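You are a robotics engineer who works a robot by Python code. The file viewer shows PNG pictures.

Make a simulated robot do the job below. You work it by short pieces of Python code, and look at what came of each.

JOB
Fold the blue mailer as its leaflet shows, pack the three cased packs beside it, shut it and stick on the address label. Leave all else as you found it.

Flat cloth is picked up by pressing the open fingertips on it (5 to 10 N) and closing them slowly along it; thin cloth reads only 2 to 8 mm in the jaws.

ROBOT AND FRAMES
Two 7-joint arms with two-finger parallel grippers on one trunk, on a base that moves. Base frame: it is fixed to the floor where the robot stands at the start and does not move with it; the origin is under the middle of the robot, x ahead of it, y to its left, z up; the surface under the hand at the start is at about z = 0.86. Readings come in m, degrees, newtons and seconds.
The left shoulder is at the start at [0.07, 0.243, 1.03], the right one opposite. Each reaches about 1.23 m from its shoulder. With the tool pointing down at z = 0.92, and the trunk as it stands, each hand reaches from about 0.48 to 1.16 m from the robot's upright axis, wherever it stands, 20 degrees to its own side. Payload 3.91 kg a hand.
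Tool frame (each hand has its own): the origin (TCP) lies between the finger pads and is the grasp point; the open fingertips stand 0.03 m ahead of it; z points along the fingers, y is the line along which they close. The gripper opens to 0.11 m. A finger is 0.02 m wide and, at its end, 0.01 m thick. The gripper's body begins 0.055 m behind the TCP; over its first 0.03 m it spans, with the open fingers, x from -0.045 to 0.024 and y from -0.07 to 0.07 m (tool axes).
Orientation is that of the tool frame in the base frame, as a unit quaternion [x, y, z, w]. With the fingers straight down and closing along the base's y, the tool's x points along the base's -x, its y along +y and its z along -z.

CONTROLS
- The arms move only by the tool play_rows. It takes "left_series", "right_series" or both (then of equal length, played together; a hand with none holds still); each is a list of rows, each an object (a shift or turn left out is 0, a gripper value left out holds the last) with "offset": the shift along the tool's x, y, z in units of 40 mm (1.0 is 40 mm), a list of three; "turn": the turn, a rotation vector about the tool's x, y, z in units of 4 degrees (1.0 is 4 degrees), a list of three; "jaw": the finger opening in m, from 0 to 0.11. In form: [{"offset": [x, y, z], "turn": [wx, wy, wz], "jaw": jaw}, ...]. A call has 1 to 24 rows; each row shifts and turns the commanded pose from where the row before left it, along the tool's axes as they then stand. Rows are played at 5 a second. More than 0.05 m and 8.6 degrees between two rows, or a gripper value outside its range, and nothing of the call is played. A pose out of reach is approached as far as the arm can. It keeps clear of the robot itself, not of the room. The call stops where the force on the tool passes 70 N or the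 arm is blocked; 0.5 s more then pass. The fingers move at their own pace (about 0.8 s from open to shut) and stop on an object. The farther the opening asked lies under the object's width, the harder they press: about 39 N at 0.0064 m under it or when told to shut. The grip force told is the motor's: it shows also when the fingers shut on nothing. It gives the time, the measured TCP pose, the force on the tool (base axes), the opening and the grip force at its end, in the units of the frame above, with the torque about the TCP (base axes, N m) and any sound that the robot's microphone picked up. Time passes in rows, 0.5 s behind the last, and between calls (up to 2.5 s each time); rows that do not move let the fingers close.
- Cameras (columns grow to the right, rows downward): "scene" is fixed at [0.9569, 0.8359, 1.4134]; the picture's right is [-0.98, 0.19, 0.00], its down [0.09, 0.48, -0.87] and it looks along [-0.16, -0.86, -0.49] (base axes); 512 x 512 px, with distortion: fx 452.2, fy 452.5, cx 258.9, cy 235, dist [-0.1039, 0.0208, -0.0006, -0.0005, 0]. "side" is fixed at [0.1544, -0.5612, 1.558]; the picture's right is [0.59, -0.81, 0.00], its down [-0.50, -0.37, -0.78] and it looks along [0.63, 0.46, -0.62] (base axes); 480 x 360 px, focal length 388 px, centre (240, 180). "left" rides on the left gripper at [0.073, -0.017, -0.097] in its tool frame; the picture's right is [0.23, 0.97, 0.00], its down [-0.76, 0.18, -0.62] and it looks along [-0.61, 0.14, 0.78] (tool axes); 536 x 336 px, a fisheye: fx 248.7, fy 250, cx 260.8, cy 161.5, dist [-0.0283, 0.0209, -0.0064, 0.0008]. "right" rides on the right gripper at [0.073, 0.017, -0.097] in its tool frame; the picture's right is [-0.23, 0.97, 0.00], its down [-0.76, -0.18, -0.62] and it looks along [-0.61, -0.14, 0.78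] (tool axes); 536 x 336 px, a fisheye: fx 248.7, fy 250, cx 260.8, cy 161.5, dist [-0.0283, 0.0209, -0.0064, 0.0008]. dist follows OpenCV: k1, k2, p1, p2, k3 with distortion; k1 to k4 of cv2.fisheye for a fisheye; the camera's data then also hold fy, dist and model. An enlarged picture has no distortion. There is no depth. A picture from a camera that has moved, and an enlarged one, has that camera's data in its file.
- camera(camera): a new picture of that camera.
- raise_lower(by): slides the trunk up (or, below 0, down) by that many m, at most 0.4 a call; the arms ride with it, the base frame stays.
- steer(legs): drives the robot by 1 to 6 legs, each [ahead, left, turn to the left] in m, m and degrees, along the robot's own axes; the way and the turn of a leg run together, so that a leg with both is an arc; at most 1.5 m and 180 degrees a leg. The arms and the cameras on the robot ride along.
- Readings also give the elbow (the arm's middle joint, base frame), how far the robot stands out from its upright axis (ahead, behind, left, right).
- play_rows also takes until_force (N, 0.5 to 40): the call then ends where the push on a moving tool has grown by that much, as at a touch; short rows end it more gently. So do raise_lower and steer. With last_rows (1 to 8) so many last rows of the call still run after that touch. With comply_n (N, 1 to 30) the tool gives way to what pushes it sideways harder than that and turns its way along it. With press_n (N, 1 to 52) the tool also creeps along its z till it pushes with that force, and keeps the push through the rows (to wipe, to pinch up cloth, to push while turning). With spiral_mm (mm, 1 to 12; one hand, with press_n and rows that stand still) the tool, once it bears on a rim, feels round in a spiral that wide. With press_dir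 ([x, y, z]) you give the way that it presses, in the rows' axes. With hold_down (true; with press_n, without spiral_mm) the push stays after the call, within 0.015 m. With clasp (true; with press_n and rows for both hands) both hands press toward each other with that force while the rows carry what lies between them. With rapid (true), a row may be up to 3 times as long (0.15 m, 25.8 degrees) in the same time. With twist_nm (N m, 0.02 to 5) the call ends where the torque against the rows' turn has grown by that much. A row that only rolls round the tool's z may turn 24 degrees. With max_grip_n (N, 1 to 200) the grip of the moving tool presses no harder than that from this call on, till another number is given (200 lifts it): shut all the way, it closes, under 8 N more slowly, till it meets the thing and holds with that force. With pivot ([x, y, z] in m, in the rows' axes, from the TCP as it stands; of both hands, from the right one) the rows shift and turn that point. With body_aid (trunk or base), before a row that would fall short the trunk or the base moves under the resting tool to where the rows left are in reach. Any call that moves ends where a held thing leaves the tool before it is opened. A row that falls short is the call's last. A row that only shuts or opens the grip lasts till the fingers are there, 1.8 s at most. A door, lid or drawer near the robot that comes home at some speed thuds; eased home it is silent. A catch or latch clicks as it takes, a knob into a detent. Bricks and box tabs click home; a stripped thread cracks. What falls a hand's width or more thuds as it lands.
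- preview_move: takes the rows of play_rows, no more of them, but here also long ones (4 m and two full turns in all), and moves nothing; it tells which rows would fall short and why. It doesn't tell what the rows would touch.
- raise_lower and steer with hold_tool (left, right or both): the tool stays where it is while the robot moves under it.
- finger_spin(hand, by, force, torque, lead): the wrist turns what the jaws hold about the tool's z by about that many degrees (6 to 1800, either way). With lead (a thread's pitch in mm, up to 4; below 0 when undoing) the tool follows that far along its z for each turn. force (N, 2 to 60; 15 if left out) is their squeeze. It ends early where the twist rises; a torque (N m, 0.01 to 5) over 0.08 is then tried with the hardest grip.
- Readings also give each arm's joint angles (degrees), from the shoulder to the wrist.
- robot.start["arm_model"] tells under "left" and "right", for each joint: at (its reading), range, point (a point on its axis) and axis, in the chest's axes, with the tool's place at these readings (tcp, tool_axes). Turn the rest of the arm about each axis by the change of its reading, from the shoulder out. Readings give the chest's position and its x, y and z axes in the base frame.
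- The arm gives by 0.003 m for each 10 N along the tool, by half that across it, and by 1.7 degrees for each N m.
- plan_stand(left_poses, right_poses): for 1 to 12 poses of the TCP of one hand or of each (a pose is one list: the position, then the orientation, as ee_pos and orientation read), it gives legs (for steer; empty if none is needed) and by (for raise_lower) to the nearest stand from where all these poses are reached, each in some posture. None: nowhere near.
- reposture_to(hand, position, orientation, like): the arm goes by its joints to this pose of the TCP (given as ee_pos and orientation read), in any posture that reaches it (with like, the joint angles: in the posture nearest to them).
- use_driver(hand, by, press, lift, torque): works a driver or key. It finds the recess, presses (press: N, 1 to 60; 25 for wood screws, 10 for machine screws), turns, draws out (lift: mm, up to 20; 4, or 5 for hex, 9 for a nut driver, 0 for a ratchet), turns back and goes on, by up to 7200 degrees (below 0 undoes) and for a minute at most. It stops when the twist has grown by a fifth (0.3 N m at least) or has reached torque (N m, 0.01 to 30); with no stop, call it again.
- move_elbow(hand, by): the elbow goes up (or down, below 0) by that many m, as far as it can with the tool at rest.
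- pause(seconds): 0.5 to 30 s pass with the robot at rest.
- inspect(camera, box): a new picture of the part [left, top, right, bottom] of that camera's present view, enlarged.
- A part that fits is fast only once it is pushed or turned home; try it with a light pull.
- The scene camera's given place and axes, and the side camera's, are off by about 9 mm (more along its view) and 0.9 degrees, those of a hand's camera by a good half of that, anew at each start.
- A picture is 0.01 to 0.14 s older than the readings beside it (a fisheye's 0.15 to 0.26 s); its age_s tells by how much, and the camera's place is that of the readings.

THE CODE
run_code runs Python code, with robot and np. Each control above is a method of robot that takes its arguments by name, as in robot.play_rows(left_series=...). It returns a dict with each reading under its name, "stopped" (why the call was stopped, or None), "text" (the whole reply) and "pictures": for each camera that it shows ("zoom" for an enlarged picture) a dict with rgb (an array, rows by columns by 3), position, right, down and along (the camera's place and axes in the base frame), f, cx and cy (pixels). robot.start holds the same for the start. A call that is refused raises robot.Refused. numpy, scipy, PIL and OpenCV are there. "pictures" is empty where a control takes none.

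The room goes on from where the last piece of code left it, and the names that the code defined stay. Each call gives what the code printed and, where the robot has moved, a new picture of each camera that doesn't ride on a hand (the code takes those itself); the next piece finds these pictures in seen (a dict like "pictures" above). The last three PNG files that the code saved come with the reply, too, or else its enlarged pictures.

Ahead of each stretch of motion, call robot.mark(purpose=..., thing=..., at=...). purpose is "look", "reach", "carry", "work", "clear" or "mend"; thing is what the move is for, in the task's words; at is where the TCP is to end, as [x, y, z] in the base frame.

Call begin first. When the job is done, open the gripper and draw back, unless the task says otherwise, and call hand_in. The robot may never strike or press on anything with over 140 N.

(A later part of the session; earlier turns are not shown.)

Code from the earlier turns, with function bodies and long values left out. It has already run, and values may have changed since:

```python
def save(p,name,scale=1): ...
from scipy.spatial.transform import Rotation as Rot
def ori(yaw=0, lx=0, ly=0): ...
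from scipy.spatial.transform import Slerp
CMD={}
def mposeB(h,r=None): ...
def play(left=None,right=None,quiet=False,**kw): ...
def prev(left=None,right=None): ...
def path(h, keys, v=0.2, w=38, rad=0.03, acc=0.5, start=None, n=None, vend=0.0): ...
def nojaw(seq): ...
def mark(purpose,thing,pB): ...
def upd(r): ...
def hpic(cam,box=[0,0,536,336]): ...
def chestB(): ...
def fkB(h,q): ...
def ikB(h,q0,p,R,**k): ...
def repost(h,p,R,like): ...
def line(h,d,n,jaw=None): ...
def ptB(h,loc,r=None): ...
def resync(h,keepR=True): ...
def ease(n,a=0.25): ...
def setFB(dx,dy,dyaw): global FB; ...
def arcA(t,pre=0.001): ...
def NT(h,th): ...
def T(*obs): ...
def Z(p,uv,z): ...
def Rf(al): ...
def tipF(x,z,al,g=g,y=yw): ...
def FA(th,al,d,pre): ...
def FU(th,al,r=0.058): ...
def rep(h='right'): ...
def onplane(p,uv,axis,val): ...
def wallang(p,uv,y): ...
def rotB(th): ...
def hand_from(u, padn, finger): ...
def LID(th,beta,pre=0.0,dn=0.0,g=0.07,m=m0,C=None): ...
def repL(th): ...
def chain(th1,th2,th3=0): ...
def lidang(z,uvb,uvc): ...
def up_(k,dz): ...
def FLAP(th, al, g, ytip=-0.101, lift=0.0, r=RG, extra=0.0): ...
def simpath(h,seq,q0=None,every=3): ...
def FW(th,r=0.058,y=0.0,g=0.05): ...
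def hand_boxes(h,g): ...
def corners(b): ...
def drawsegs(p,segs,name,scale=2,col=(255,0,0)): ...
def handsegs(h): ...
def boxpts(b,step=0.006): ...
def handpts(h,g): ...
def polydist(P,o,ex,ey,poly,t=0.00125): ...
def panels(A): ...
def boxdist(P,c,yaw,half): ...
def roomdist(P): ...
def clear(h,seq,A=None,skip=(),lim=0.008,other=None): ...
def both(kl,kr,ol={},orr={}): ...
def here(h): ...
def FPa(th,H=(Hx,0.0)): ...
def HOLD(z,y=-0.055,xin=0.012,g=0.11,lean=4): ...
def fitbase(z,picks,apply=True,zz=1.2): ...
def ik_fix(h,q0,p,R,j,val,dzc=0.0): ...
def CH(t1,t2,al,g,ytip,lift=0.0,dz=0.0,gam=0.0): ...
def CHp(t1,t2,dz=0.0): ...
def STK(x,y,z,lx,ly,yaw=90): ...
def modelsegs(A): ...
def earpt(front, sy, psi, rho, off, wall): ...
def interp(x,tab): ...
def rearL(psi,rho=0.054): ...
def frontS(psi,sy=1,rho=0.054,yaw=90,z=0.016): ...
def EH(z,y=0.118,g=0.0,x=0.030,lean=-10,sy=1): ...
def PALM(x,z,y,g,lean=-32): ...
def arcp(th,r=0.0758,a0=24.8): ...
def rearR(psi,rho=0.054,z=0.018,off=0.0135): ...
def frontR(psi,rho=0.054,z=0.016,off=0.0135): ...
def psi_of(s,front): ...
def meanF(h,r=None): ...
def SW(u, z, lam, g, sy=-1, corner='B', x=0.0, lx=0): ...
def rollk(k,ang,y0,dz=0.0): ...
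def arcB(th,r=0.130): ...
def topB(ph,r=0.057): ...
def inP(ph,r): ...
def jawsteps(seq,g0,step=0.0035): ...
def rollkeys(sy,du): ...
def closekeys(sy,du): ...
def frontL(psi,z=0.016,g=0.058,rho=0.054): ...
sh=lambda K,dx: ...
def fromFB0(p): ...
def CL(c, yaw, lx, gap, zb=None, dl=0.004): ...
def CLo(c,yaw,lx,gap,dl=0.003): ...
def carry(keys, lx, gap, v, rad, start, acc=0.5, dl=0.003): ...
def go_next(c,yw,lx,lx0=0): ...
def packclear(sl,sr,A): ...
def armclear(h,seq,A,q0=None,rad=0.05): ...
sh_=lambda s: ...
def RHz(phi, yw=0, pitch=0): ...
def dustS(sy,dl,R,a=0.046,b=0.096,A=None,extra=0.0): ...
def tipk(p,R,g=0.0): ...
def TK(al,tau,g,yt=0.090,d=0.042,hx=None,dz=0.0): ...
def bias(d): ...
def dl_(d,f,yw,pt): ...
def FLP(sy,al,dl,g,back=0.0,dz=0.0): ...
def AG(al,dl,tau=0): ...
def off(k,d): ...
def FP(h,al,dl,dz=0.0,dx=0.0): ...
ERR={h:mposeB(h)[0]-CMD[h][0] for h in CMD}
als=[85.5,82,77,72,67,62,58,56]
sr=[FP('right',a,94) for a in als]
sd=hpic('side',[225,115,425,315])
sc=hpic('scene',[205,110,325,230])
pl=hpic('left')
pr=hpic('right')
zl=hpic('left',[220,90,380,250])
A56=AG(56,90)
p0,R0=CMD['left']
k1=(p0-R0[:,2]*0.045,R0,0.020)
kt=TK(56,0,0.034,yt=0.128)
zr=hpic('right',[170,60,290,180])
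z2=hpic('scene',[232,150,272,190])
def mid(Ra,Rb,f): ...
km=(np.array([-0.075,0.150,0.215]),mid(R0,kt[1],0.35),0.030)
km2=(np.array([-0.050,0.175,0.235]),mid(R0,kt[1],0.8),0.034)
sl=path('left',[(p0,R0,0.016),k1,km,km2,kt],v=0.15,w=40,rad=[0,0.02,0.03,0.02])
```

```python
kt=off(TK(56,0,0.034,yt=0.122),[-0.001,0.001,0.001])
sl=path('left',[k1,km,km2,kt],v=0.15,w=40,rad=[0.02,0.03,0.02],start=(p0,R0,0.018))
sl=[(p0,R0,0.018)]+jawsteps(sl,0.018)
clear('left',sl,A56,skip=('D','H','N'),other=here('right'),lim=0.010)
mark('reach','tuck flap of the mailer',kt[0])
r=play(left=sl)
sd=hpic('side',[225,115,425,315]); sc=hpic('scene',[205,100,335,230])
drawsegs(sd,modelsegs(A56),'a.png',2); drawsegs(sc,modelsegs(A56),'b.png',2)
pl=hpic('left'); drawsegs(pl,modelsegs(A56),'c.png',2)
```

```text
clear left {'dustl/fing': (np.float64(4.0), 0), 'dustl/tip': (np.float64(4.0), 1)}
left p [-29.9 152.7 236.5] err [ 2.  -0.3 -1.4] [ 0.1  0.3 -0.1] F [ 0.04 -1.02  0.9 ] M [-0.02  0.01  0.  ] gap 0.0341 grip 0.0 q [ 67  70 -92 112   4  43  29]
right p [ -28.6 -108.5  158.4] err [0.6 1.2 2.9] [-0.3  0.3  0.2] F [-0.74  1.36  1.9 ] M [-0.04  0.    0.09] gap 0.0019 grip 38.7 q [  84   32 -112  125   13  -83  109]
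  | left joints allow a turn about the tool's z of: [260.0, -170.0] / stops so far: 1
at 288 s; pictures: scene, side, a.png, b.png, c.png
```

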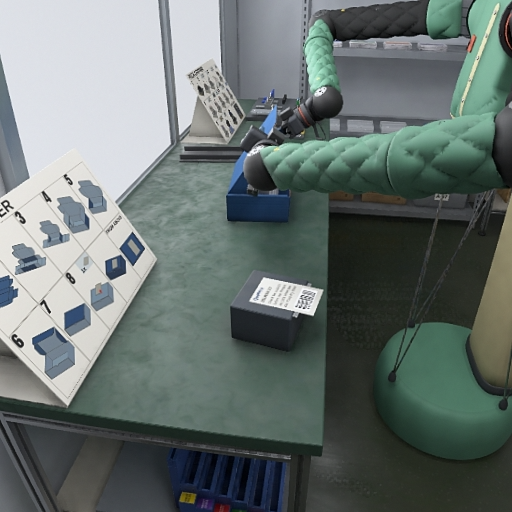

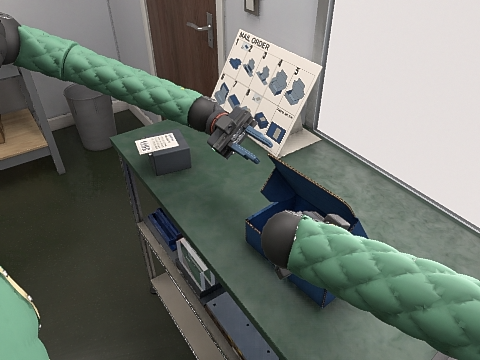

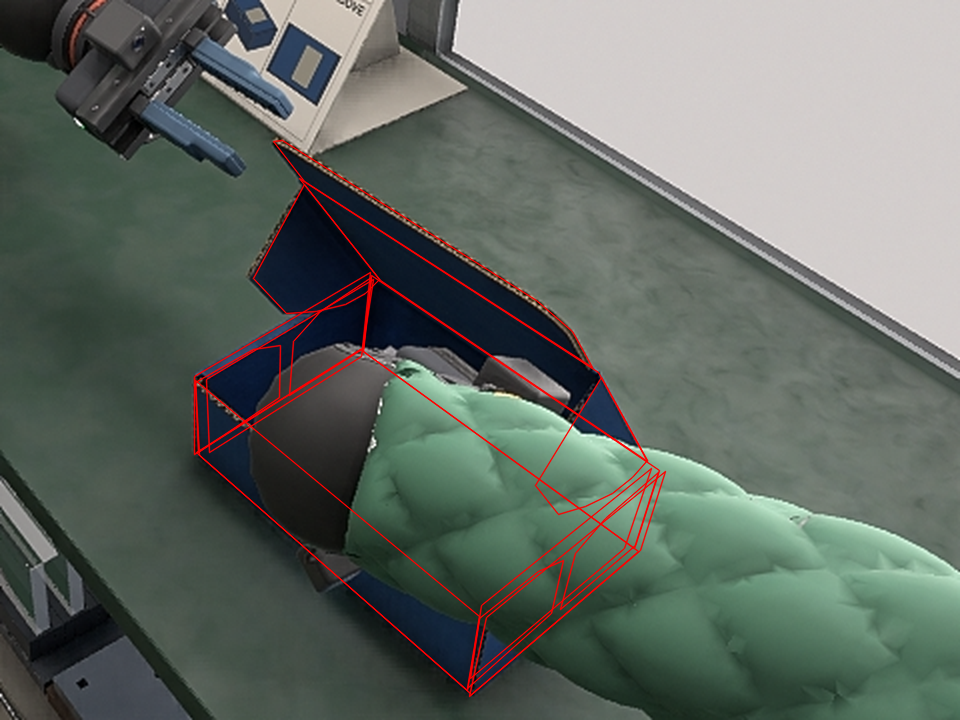

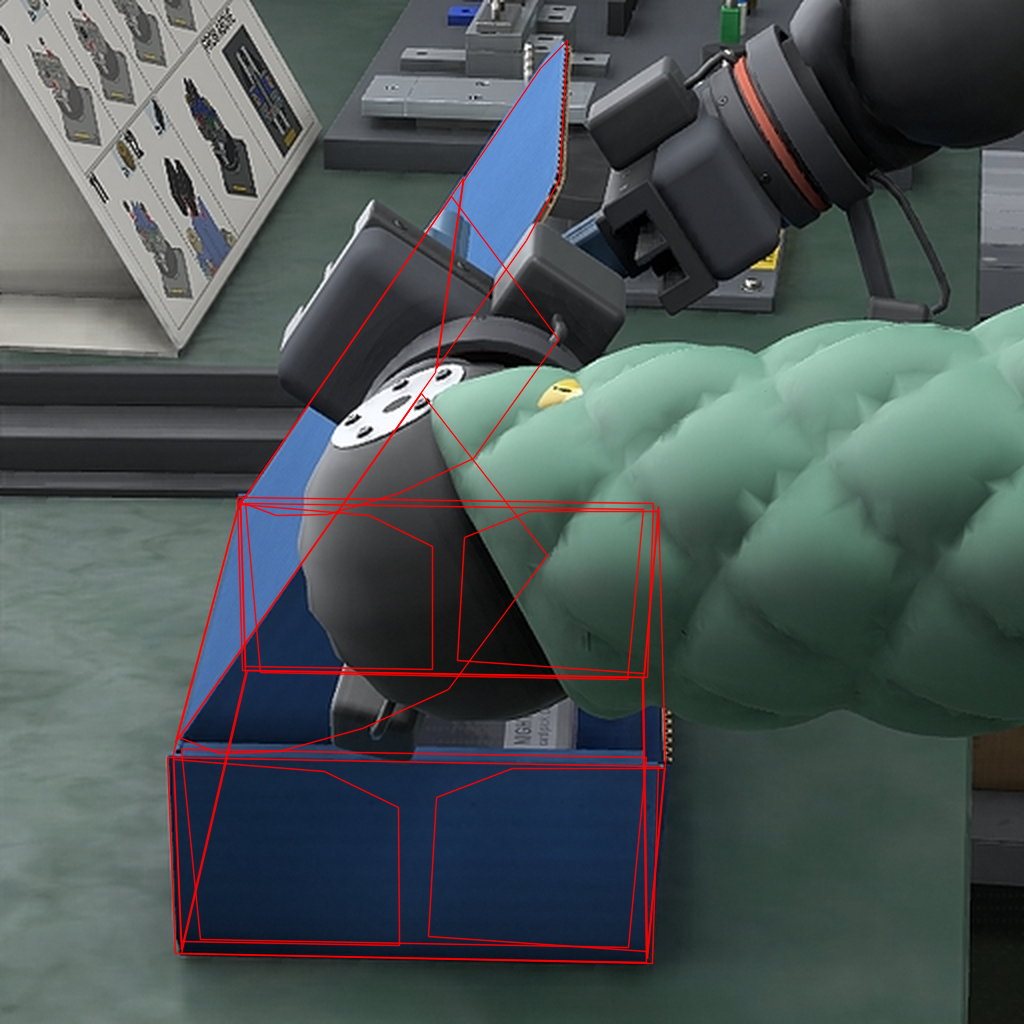

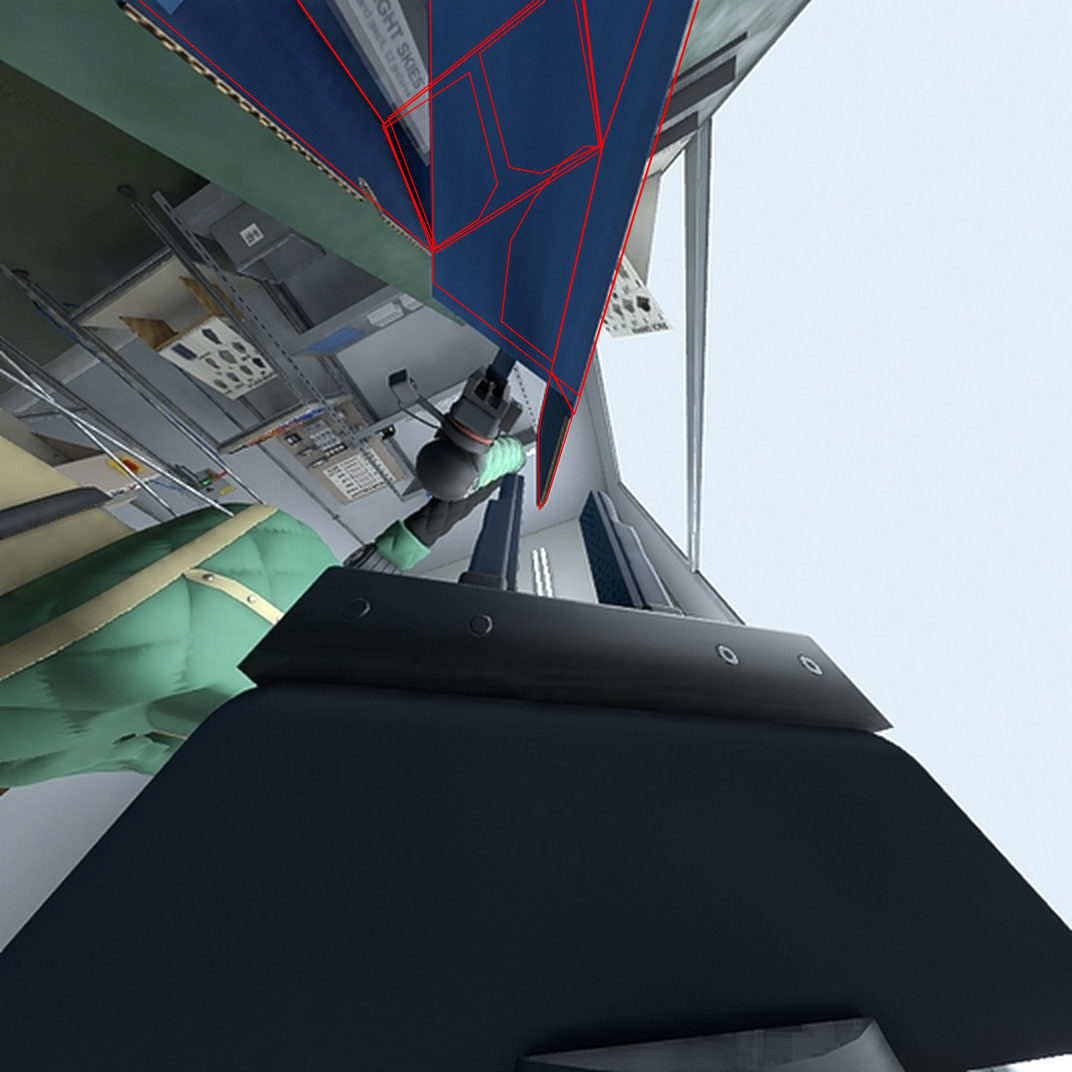

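```python
OL=np.array([-0.0018,0.0008,0.0013])
kg=off(TK(56,0,0.020,yt=0.092),OL)
sl=jawsteps(path('left',[kg],v=0.07,acc=0.4),0.034)
sl+= [(kg[0],kg[1],0.0)]
print([x[2] for x in sl])
mark('reach','tuck flap of the mailer',kg[0])
r=play(left=sl)
pl=hpic('left',[200,40,400,240]); drawsegs(pl,modelsegs(A56),'c.png',1)
sd=hpic('side',[235,130,335,230]); drawsegs(sd,modelsegs(A56),'a.png',2)
```

```text
[None, 0.029513521302390287, 0.02448647869760972, None, 0.02, 0.0]
left p [-30.8 121.1 236.7] err [ 1.9 -1.7 -1.5] [-0.1  0.7 -0.1] F [ 0.15  0.65 -0.1 ] M [0.09 0.01 0.04] gap 0.002 grip 38.7 q [ 69  68 -94 113   6  40  28]
right p [ -28.4 -108.6  158.5] err [0.7 1.2 3. ] [-0.3  0.3  0.2] F [-0.32 -0.39  3.  ] M [-0.07  0.03  0.08] gap 0.0019 grip 38.7 q [  84   32 -112  125   14  -83  109]
  | left joints allow a turn about the tool's z of: [260.0, -170.0] / stops so far: 1
at 290 s; pictures: scene, side, c.png, a.png
```

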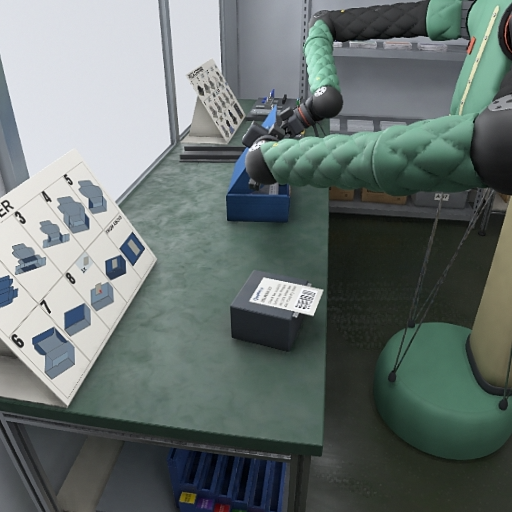

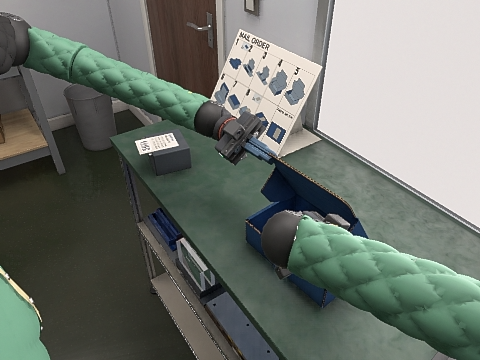

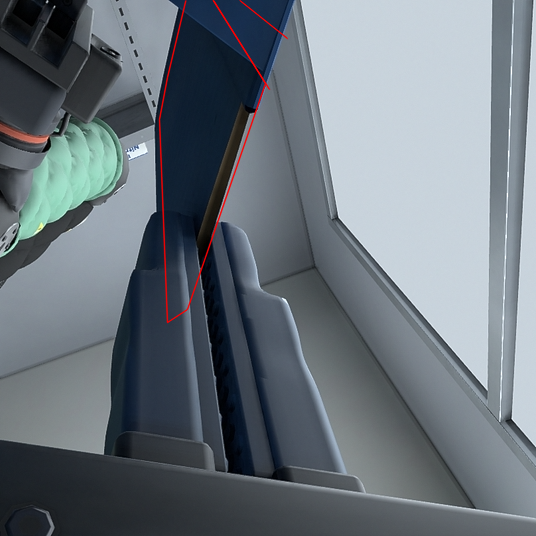

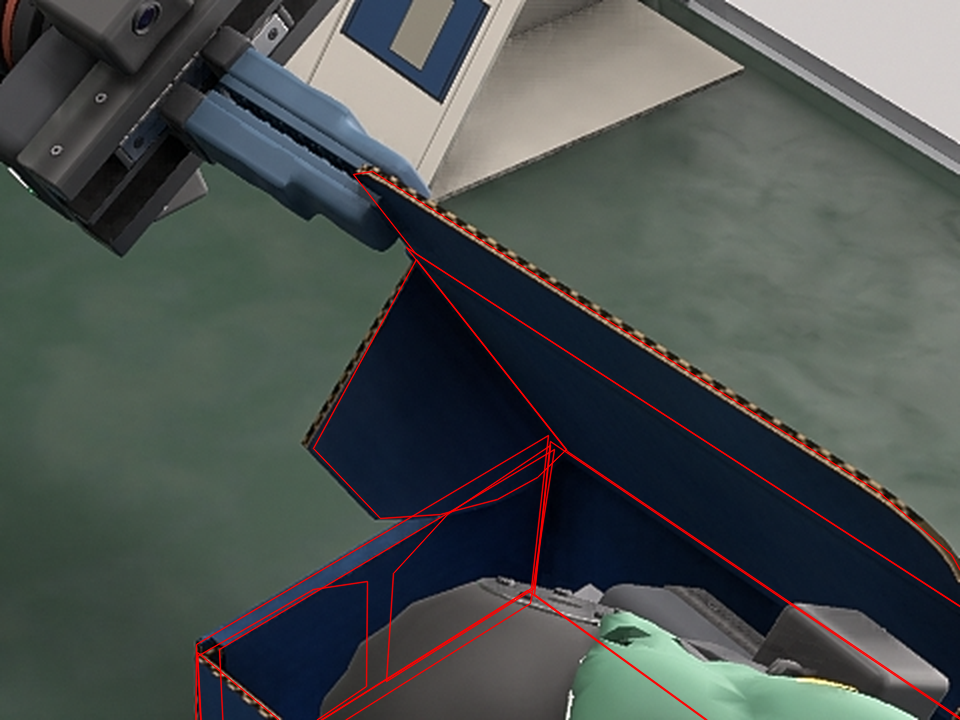

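```python
p,R=mposeB('left'); p0,R0,_=TK(56,0,0,yt=0.092)
RELT=R0.T@(p-p0); ERRT=p-CMD['left'][0]; print(RELT,ERRT)
def TP(al,tau,d=(0,0,0),g=None):
    p0,R0,_=TK(al,tau,0,yt=0.092); return (p0+R0@RELT-ERRT+np.array(d),R0,g)
# left: alpha,tau per row
n=18; u=np.linspace(0,1,n+1)[1:]
def ramp(u,a=0.14):
    s=np.where(u<a,u*u/(2*a),np.where(u>1-a,(1-a)-(1-u)**2/(2*a),u-a/2)); return s/(1-a)
s=ramp(u); rot=127*s
al=56-26*np.clip((s-0.15)/0.85,0,1)**1.3; ta=rot-(56-al)
print(np.round(al),np.round(ta),np.round(np.diff(np.r_[0,rot]),1))
pr0,Rr0=CMD['right']
kr1=(pr0-Rr0[:,2]*0.045,Rr0,0.018)
kr2=(np.array([-0.125,-0.100,0.225]),mid(Rr0,ori(0),0.35),0.018)
kr3=(np.array([-0.105,-0.065,0.245]),mid(Rr0,ori(0),0.8),0.018)
kr4=tipk([-0.022,-0.020,0.158],ori(0),0.018)
sr=[(pr0,Rr0,0.018)]+nojaw(path('right',[kr1,kr2,kr3,kr4],v=[0.12,0.12,0.07,0.08],w=30,rad=[0.02,0.03,0.04],start=(pr0,Rr0,0.018),n=23))
W=6
sl=[TP(56,0)]*W+[TP(a,t) for a,t in zip(al,ta)]
AA=[AG(56,87,0)]*W+[AG(a,87,t) for a,t in zip(al,ta)]
print(len(sl),len(sr))
clear('right',sr,AA,skip=('D','H','N'),other=sl,lim=0.025)
clear('left',sl,AA,skip=('D','H','N','tuck'),lim=0.012)
simpath('left',sl); simpath('right',sr)
armclear('left',sl+[TP(20,100)],AG(30,88,100)); armclear('right',sr,AG(45,88,50))
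prev(left=sl,right=sr)
```

```text
[ 0.00022601 -0.00005907  0.00090361] [ 0.00187741 -0.00170361 -0.0015204 ]
[56. 56. 56. 56. 55. 53. 51. 50. 48. 46. 44. 41. 39. 37. 34. 32. 31. 30.] [  2.   7.  14.  22.  29.  36.  43.  49.  55.  61.  68.  74.  79.  85.  91.  97. 100. 101.] [1.6 4.9 7.8 8.2 8.2 8.2 8.2 8.2 8.2 8.2 8.2 8.2 8.2 8.2 8.2 7.8 4.9 1.6]
24 24
clear right {'dustr/fing': (np.float64(3.7), 0), 'dustr/tip': (np.float64(3.8), 2), 'lid/tip': (np.float64(5.7), 20), 'tuck/side': (np.float64(22.9), 0), 'tuck/tip': (np.float64(6.4), 19)}
clear left {'dustl/fing': (np.float64(4.5), 23), 'dustl/tip': (np.float64(4.2), 23)}
0 [-33. 123. 238.] [ 67  68 -92 113   4  40  28] err 0 0 elb [-0.34  0.67  0.4 ] wr [-0.03  0.31  0.24]
3 [-33. 123. 238.] [ 63  68 -87 113   1  40  31] err 0 0 elb [-0.35  0.67  0.38] wr [-0.03  0.31  0.24]
6 [-34. 123. 238.] [ 59  68 -82 113  -1  40  32] err 0 0 elb [-0.35  0.67  0.37] wr [-0.03  0.31  0.24]
9 [-45. 123. 226.] [ 52  68 -75 113  -5  40  13] err 0 0 elb [-0.37  0.67  0.35] wr [-0.04  0.31  0.23]
12 [-60. 123. 203.] [ 43  67 -68 114 -10  40 -10] err 0 0 elb [-0.39  0.67  0.32] wr [-0.06  0.31  0.2 ]
15 [-71. 123. 175.] [ 36  66 -61 113 -14  40 -34] err 0 0 elb [-0.4   0.67  0.29] wr [-0.07  0.31  0.17]
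18 [-75. 123. 146.] [ 29  63 -55 112 -19  42 -57] err 0 0 elb [-0.42  0.66  0.26] wr [-0.07  0.31  0.15]
21 [-72. 123. 120.] [ 23  60 -49 109 -24  44 -79] err 0 0 elb [-0.43  0.65  0.23] wr [-0.07  0.31  0.12]
23 [-70. 123. 113.] [ 21  59 -47 109 -26  45 -84] err 0 0 elb [-0.43  0.64  0.22] wr [-0.07  0.31  0.11]
0 [ -29. -110.  155.] [  79   33 -107  124   12  -83  105] err 0 0 elb [-0.23 -0.59  0.39] wr [-0.19 -0.1   0.26]
3 [ -52. -109.  171.] [ 70  36 -97 128  10 -88  97] err 0 0 elb [-0.26 -0.6   0.33] wr [-0.21 -0.1   0.28]
6 [ -96. -104.  203.] [ 69  36 -90 133  23 -93  92] err 0 0 elb [-0.26 -0.6   0.33] wr [-0.23 -0.1   0.33]
9 [-118.  -92.  228.] [ 75  34 -89 133  44 -94  92] err 0 0 elb [-0.24 -0.59  0.37] wr [-0.22 -0.09  0.39]
12 [-109.  -74.  238.] [ 82  32 -91 126  64 -89  90] err 0 0 elb [-0.21 -0.57  0.43] wr [-0.17 -0.07  0.42]
15 [-84. -54. 230.] [ 86  28 -95 119  76 -85  86] err 0 0 elb [-0.19 -0.55  0.46] wr [-0.11 -0.05  0.42]
18 [-55. -38. 211.] [ 87  26 -97 112  80 -83  82] err 0 0 elb [-0.18 -0.52  0.46] wr [-0.07 -0.04  0.4 ]
21 [-28. -23. 192.] [ 86  23 -97 106  83 -82  78] err 0 0 elb [-0.17 -0.5   0.45] wr [-0.03 -0.02  0.38]
23 [-22. -20. 188.] [ 86  22 -97 105  84 -82  77] err 0 0 elb [-0.17 -0.49  0.45] wr [-0.02 -0.02  0.38]
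arm left 37 ('table', 24, array([-0.4 ,  0.65,  0.26]), array([  32.,   62.,  -64.,  107.,  -13.,   43., -106.]))
arm right 73 ('tuck', 0, array([-0.22, -0.58,  0.43]), array([  83.,   32., -112.,  124.,   13.,  -82.,  109.]))
preview: every row is in reach
at 290 s; pictures: scene, side
```

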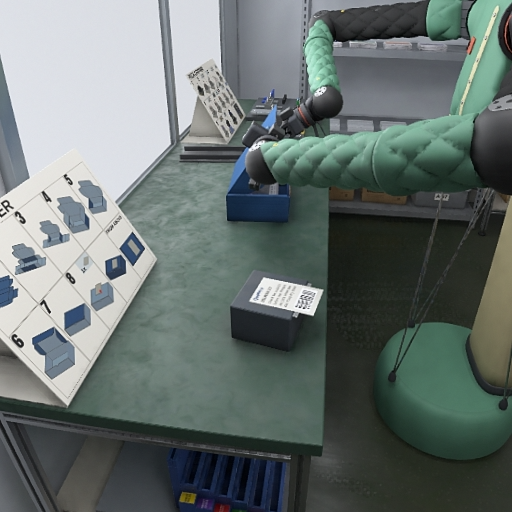

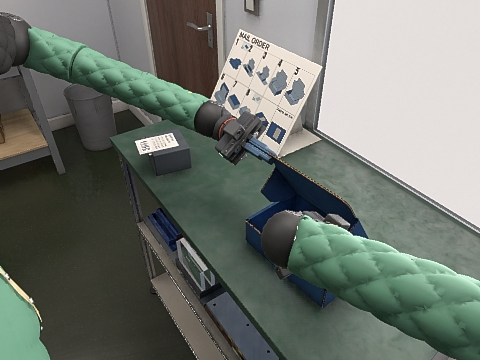

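```python
n=9; s=ramp(np.linspace(0,1,n+1)[1:],0.2); rot=57*s
al=56-7*s**1.5; ta=rot-(56-al)
print(np.round(al),np.round(ta),np.round(np.diff(np.r_[0,rot]),1))
kr3=(np.array([-0.112,-0.072,0.250]),mid(Rr0,ori(0),0.7),0.018)
sr=[(pr0,Rr0,0.018)]+nojaw(path('right',[kr1,kr2,kr3],v=[0.12,0.12,0.08],w=30,rad=[0.02,0.03],start=(pr0,Rr0,0.018),n=14))
sl=[TP(56,0)]*W+[TP(a,t) for a,t in zip(al,ta)]
AA=[AG(56,87,0)]*W+[AG(a,87,t) for a,t in zip(al,ta)]
clear('right',sr,AA,skip=('D','H','N'),other=sl,lim=0.02)
mark('work','tuck flap of the mailer',sl[-1][0])
r=play(left=sl,right=sr)
A=AA[-1]
sd=hpic('side',[225,115,425,315]); sc=hpic('scene',[205,110,325,230])
drawsegs(sd,modelsegs(A),'a.png',2); drawsegs(sc,modelsegs(A),'b.png',1.0 and 2)
pr=hpic('right'); drawsegs(pr,modelsegs(A),'c.png',2)
```

```text
[56. 56. 55. 54. 53. 52. 51. 49. 49.] [ 2.  8. 16. 23. 29. 36. 43. 48. 50.] [2.2 6.5 7.9 7.9 7.9 7.9 7.9 6.5 2.2]
clear right {'dustr/fing': (np.float64(3.7), 0), 'dustr/tip': (np.float64(3.8), 3), 'tuck/tip': (np.float64(14.4), 11)}
left p [-64.7 123.2 190.8] err [ 1.3  0.4 -0.5] [-0.2  0.6 -0.4] F [-2.54  0.72  3.1 ] M [0.02 0.16 0.08] gap 0.002 grip 38.9 q [ 53  68 -81 115  -1  39 -29]
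right p [-112.9  -71.8  249.2] err [-0.9  0.2 -0.8] [-0.1  0.5 -0.2] F [-0.02  0.51  0.1 ] M [0.01 0.02 0.03] gap 0.0184 grip 0.0 q [ 91  31 -98 127  69 -84  94]
  | left joints allow a turn about the tool's z of: [200.0, -230.0] / right joints allow a turn about the tool's z of: [90.0, -270.0] / stops so far: 1
at 294 s; pictures: scene, side, a.png, b.png, c.png
```

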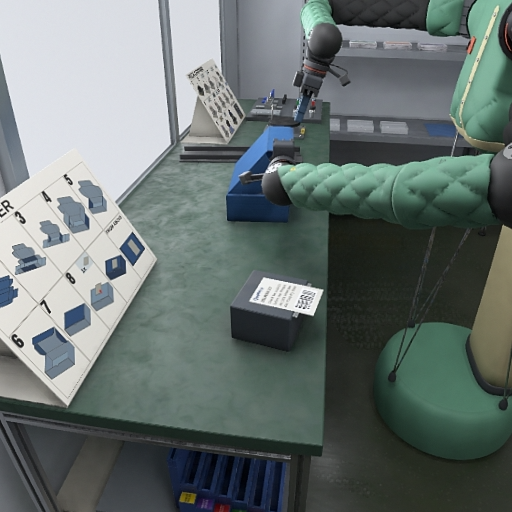

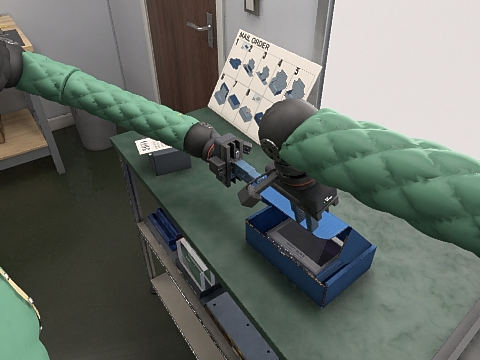

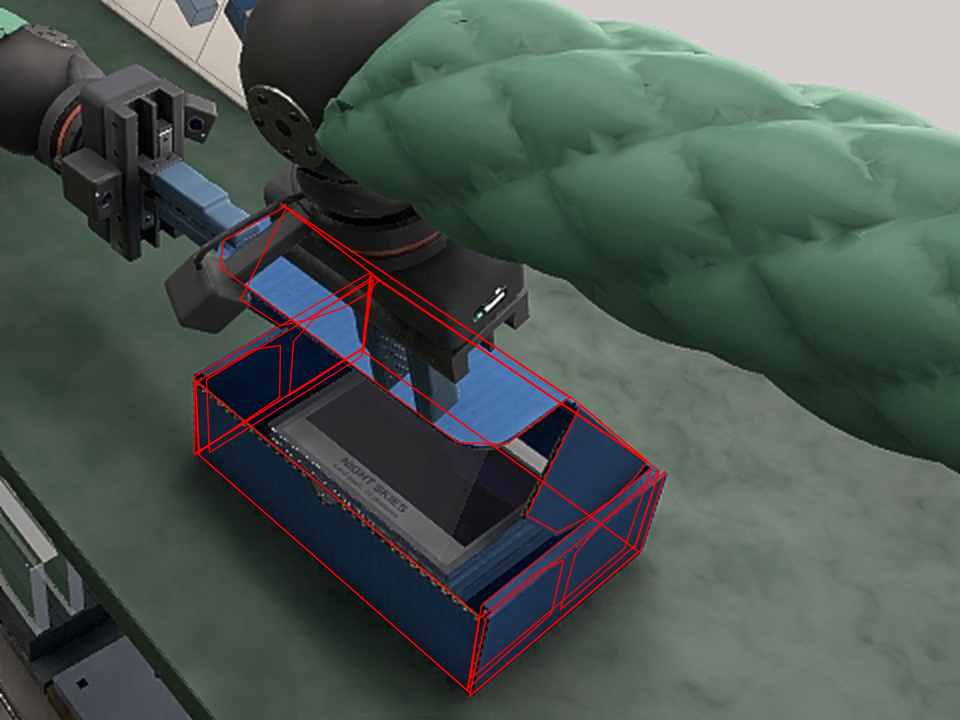

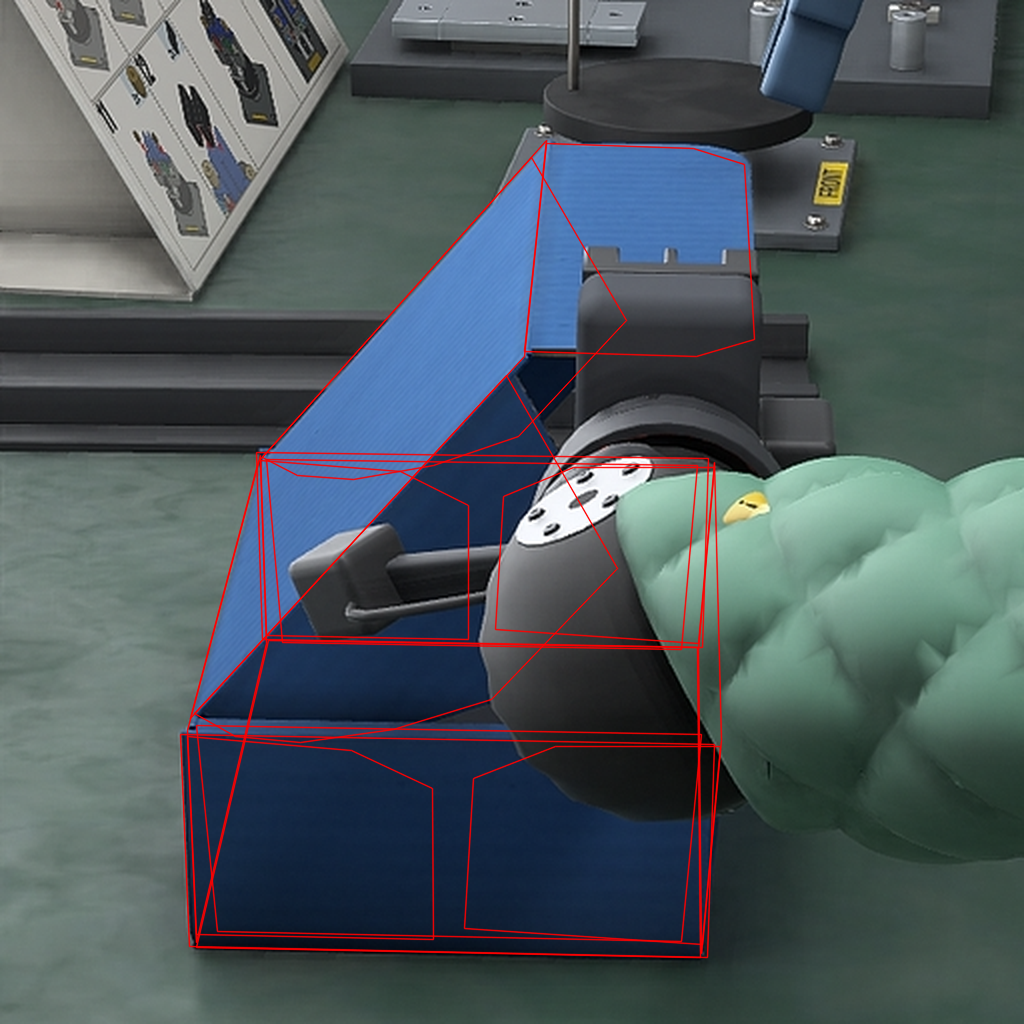

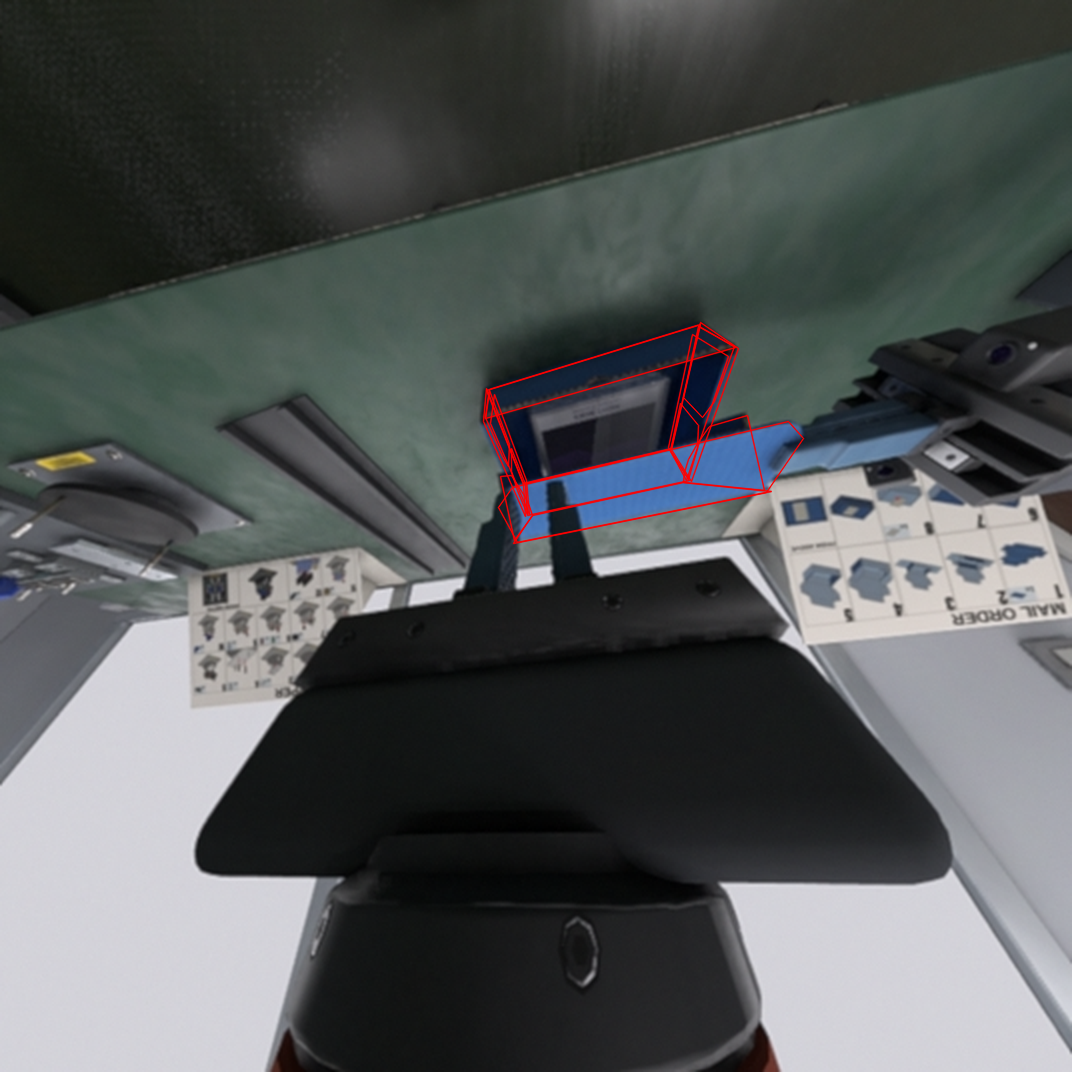

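```python
ERRT=np.array([0.0016,-0.0003,-0.0009])
def TP(al,tau,d=(0,0,0),g=None):
    p0,R0,_=TK(al,tau,0,yt=0.092); no=lambda a:np.array([np.sin(np.radians(a)),0,np.cos(np.radians(a))])
    return (p0+R0@RELT+0.00125*(no(al-tau)-no(al))-ERRT+np.array(d),R0,g)
n=11; s=ramp(np.linspace(0,1,n+1)[1:],0.18); rot=72*s
al=49-21*s**1.2; ta=50+rot-(49-al)
print(np.round(al),np.round(ta),np.round(np.diff(np.r_[0,rot]),1))
sl=[TP(a,t) for a,t in zip(al,ta)]; AA=[AG(a,87,t) for a,t in zip(al,ta)]
kr4=tipk([-0.026,-0.020,0.156],ori(0),0.018)
sr=nojaw(path('right',[(np.array([-0.045,-0.035,0.228]),ori(0),0.018),kr4],v=0.1,w=30,rad=0.04,n=n))
clear('right',sr,AA,skip=('D','H','N'),other=sl,lim=0.02); clear('left',sl,AA,skip=('D','H','N','tuck'),lim=0.012)
mark('work','tuck flap of the mailer',sl[-1][0])
r=play(left=sl,right=sr)
A=AA[-1]
sd=hpic('side',[225,165,395,315]); sc=hpic('scene',[215,130,315,230])
drawsegs(sd,modelsegs(A),'a.png',2); drawsegs(sc,modelsegs(A),'b.png',2)
pl=hpic('left'); drawsegs(pl,modelsegs(A),'c.png',2)
```

```text
[49. 47. 46. 43. 41. 39. 36. 33. 31. 29. 28.] [ 52.  57.  63.  68.  74.  80.  85.  90.  96. 100. 101.] [2. 6. 8. 8. 8. 8. 8. 8. 8. 6. 2.]
clear right {'lid/tip': (np.float64(15.9), 8), 'tuck/tip': (np.float64(16.9), 7)}
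clear left {'dustl/fing': (np.float64(3.6), 10), 'dustl/tip': (np.float64(5.5), 10)}
left p [-71.4 119.8 106.5] err [ 1.7 -1.6 -0.1] [-0.1  0.7  0. ] F [ 1.93 -0.77  0.9 ] M [0.04 0.26 0.02] gap 0.002 grip 39.2 q [ 34  63 -65 109 -12  42 -98]
right p [-25.1 -16.9 186. ] err [0.9 3.1 0. ] [-0.1  0.2 -0.2] F [0.49 0.53 0.3 ] M [ 0.   -0.01 -0.01] gap 0.0184 grip 0.0 q [ 86  22 -97 106  84 -82  79]
  | left joints allow a turn about the tool's z of: [110.0, -310.0] / right joints allow a turn about the tool's z of: [90.0, -250.0] / stops so far: 1
at 297 s; pictures: scene, side, a.png, b.png, c.png
```

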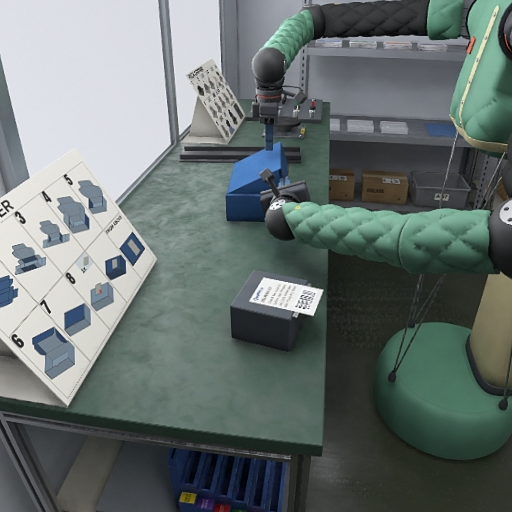

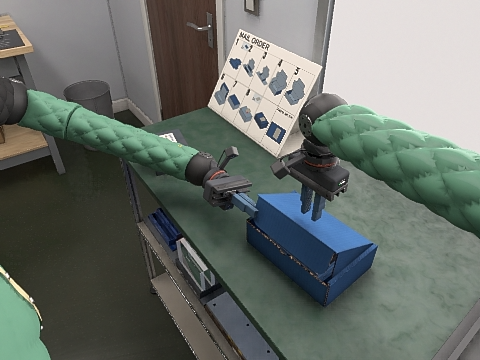

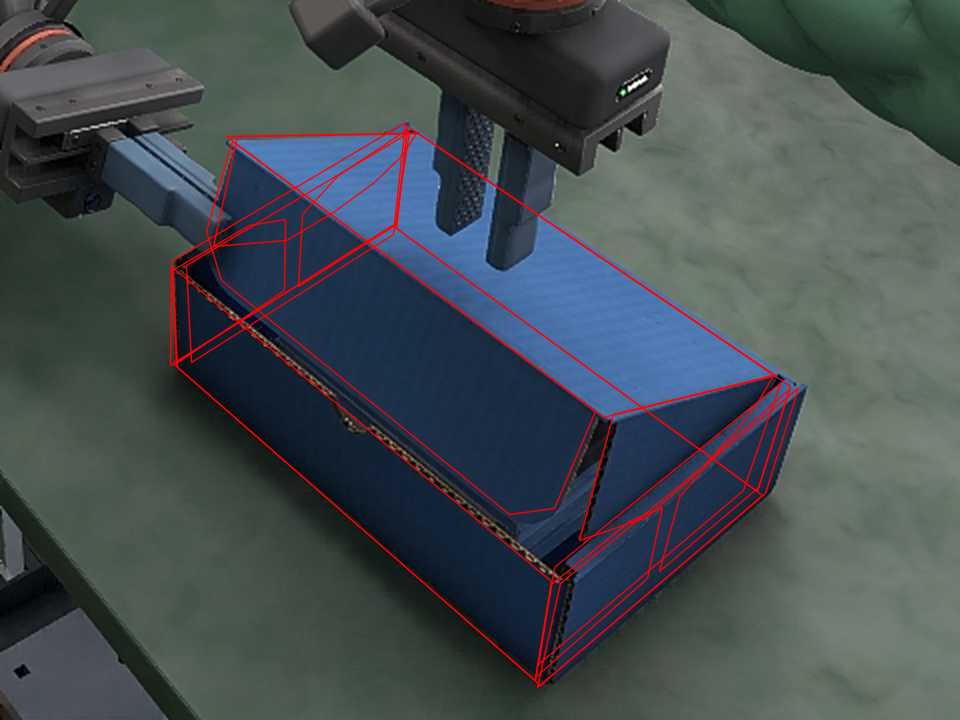

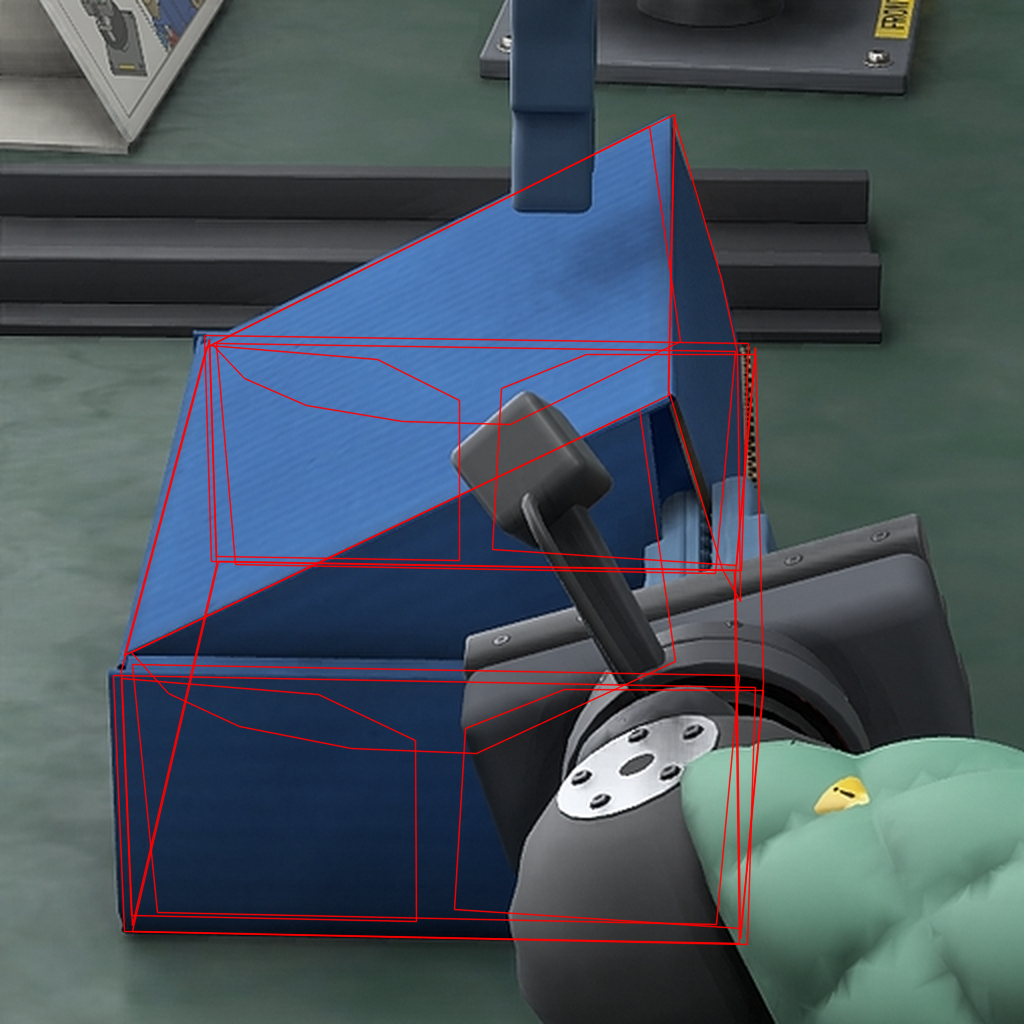

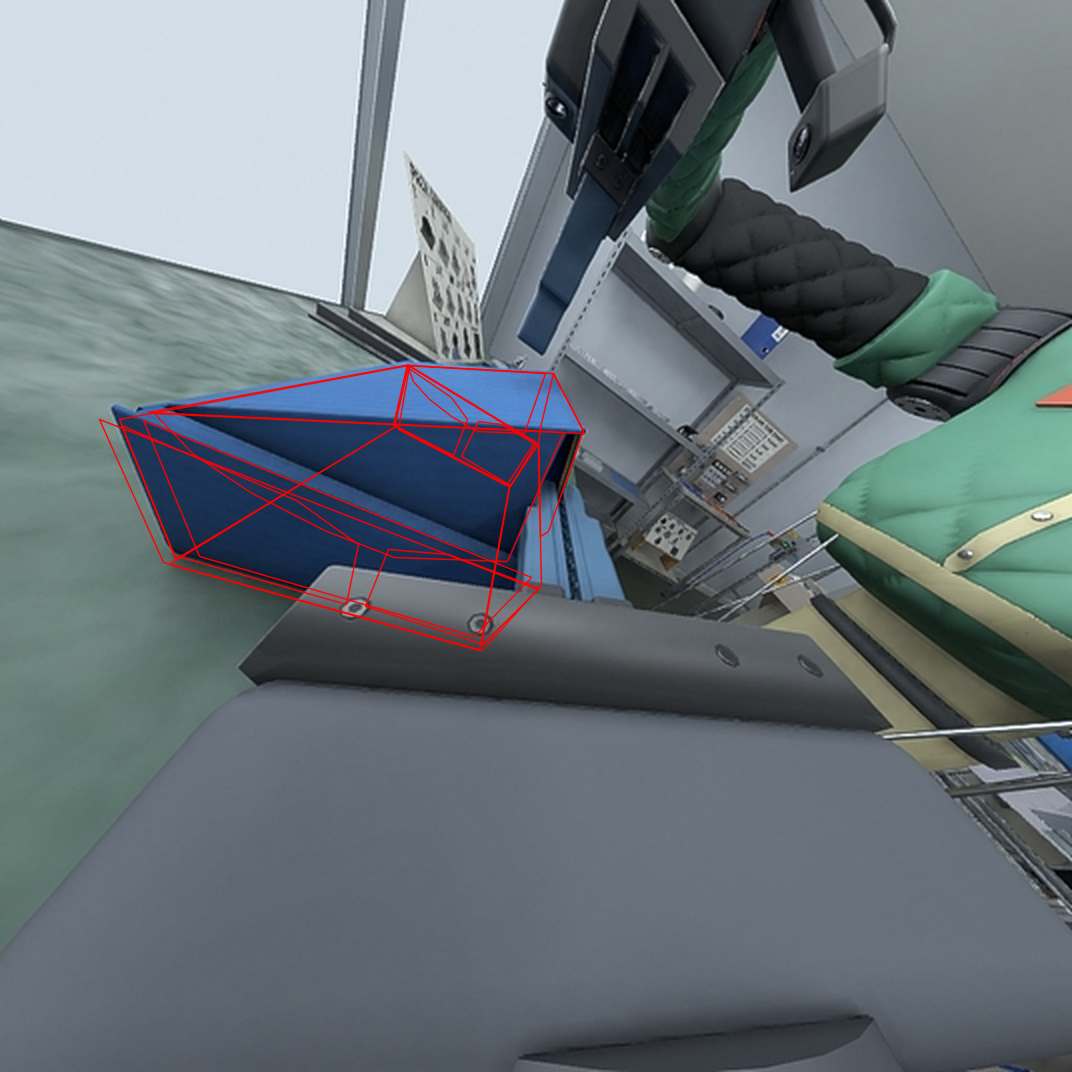

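```python
sc=hpic('scene',[272,155,302,185]); save(sc,'a.png',2)
sd=hpic('side',[295,245,345,295]); save(sd,'b.png',1)
pr=hpic('right'); save(pr,'c.png',2)
print(sc['rgb'].shape,sd['rgb'].shape)
```

```text
(512, 512, 3) (360, 480, 3)
at 297 s; pictures: a.png, b.png, c.png
```

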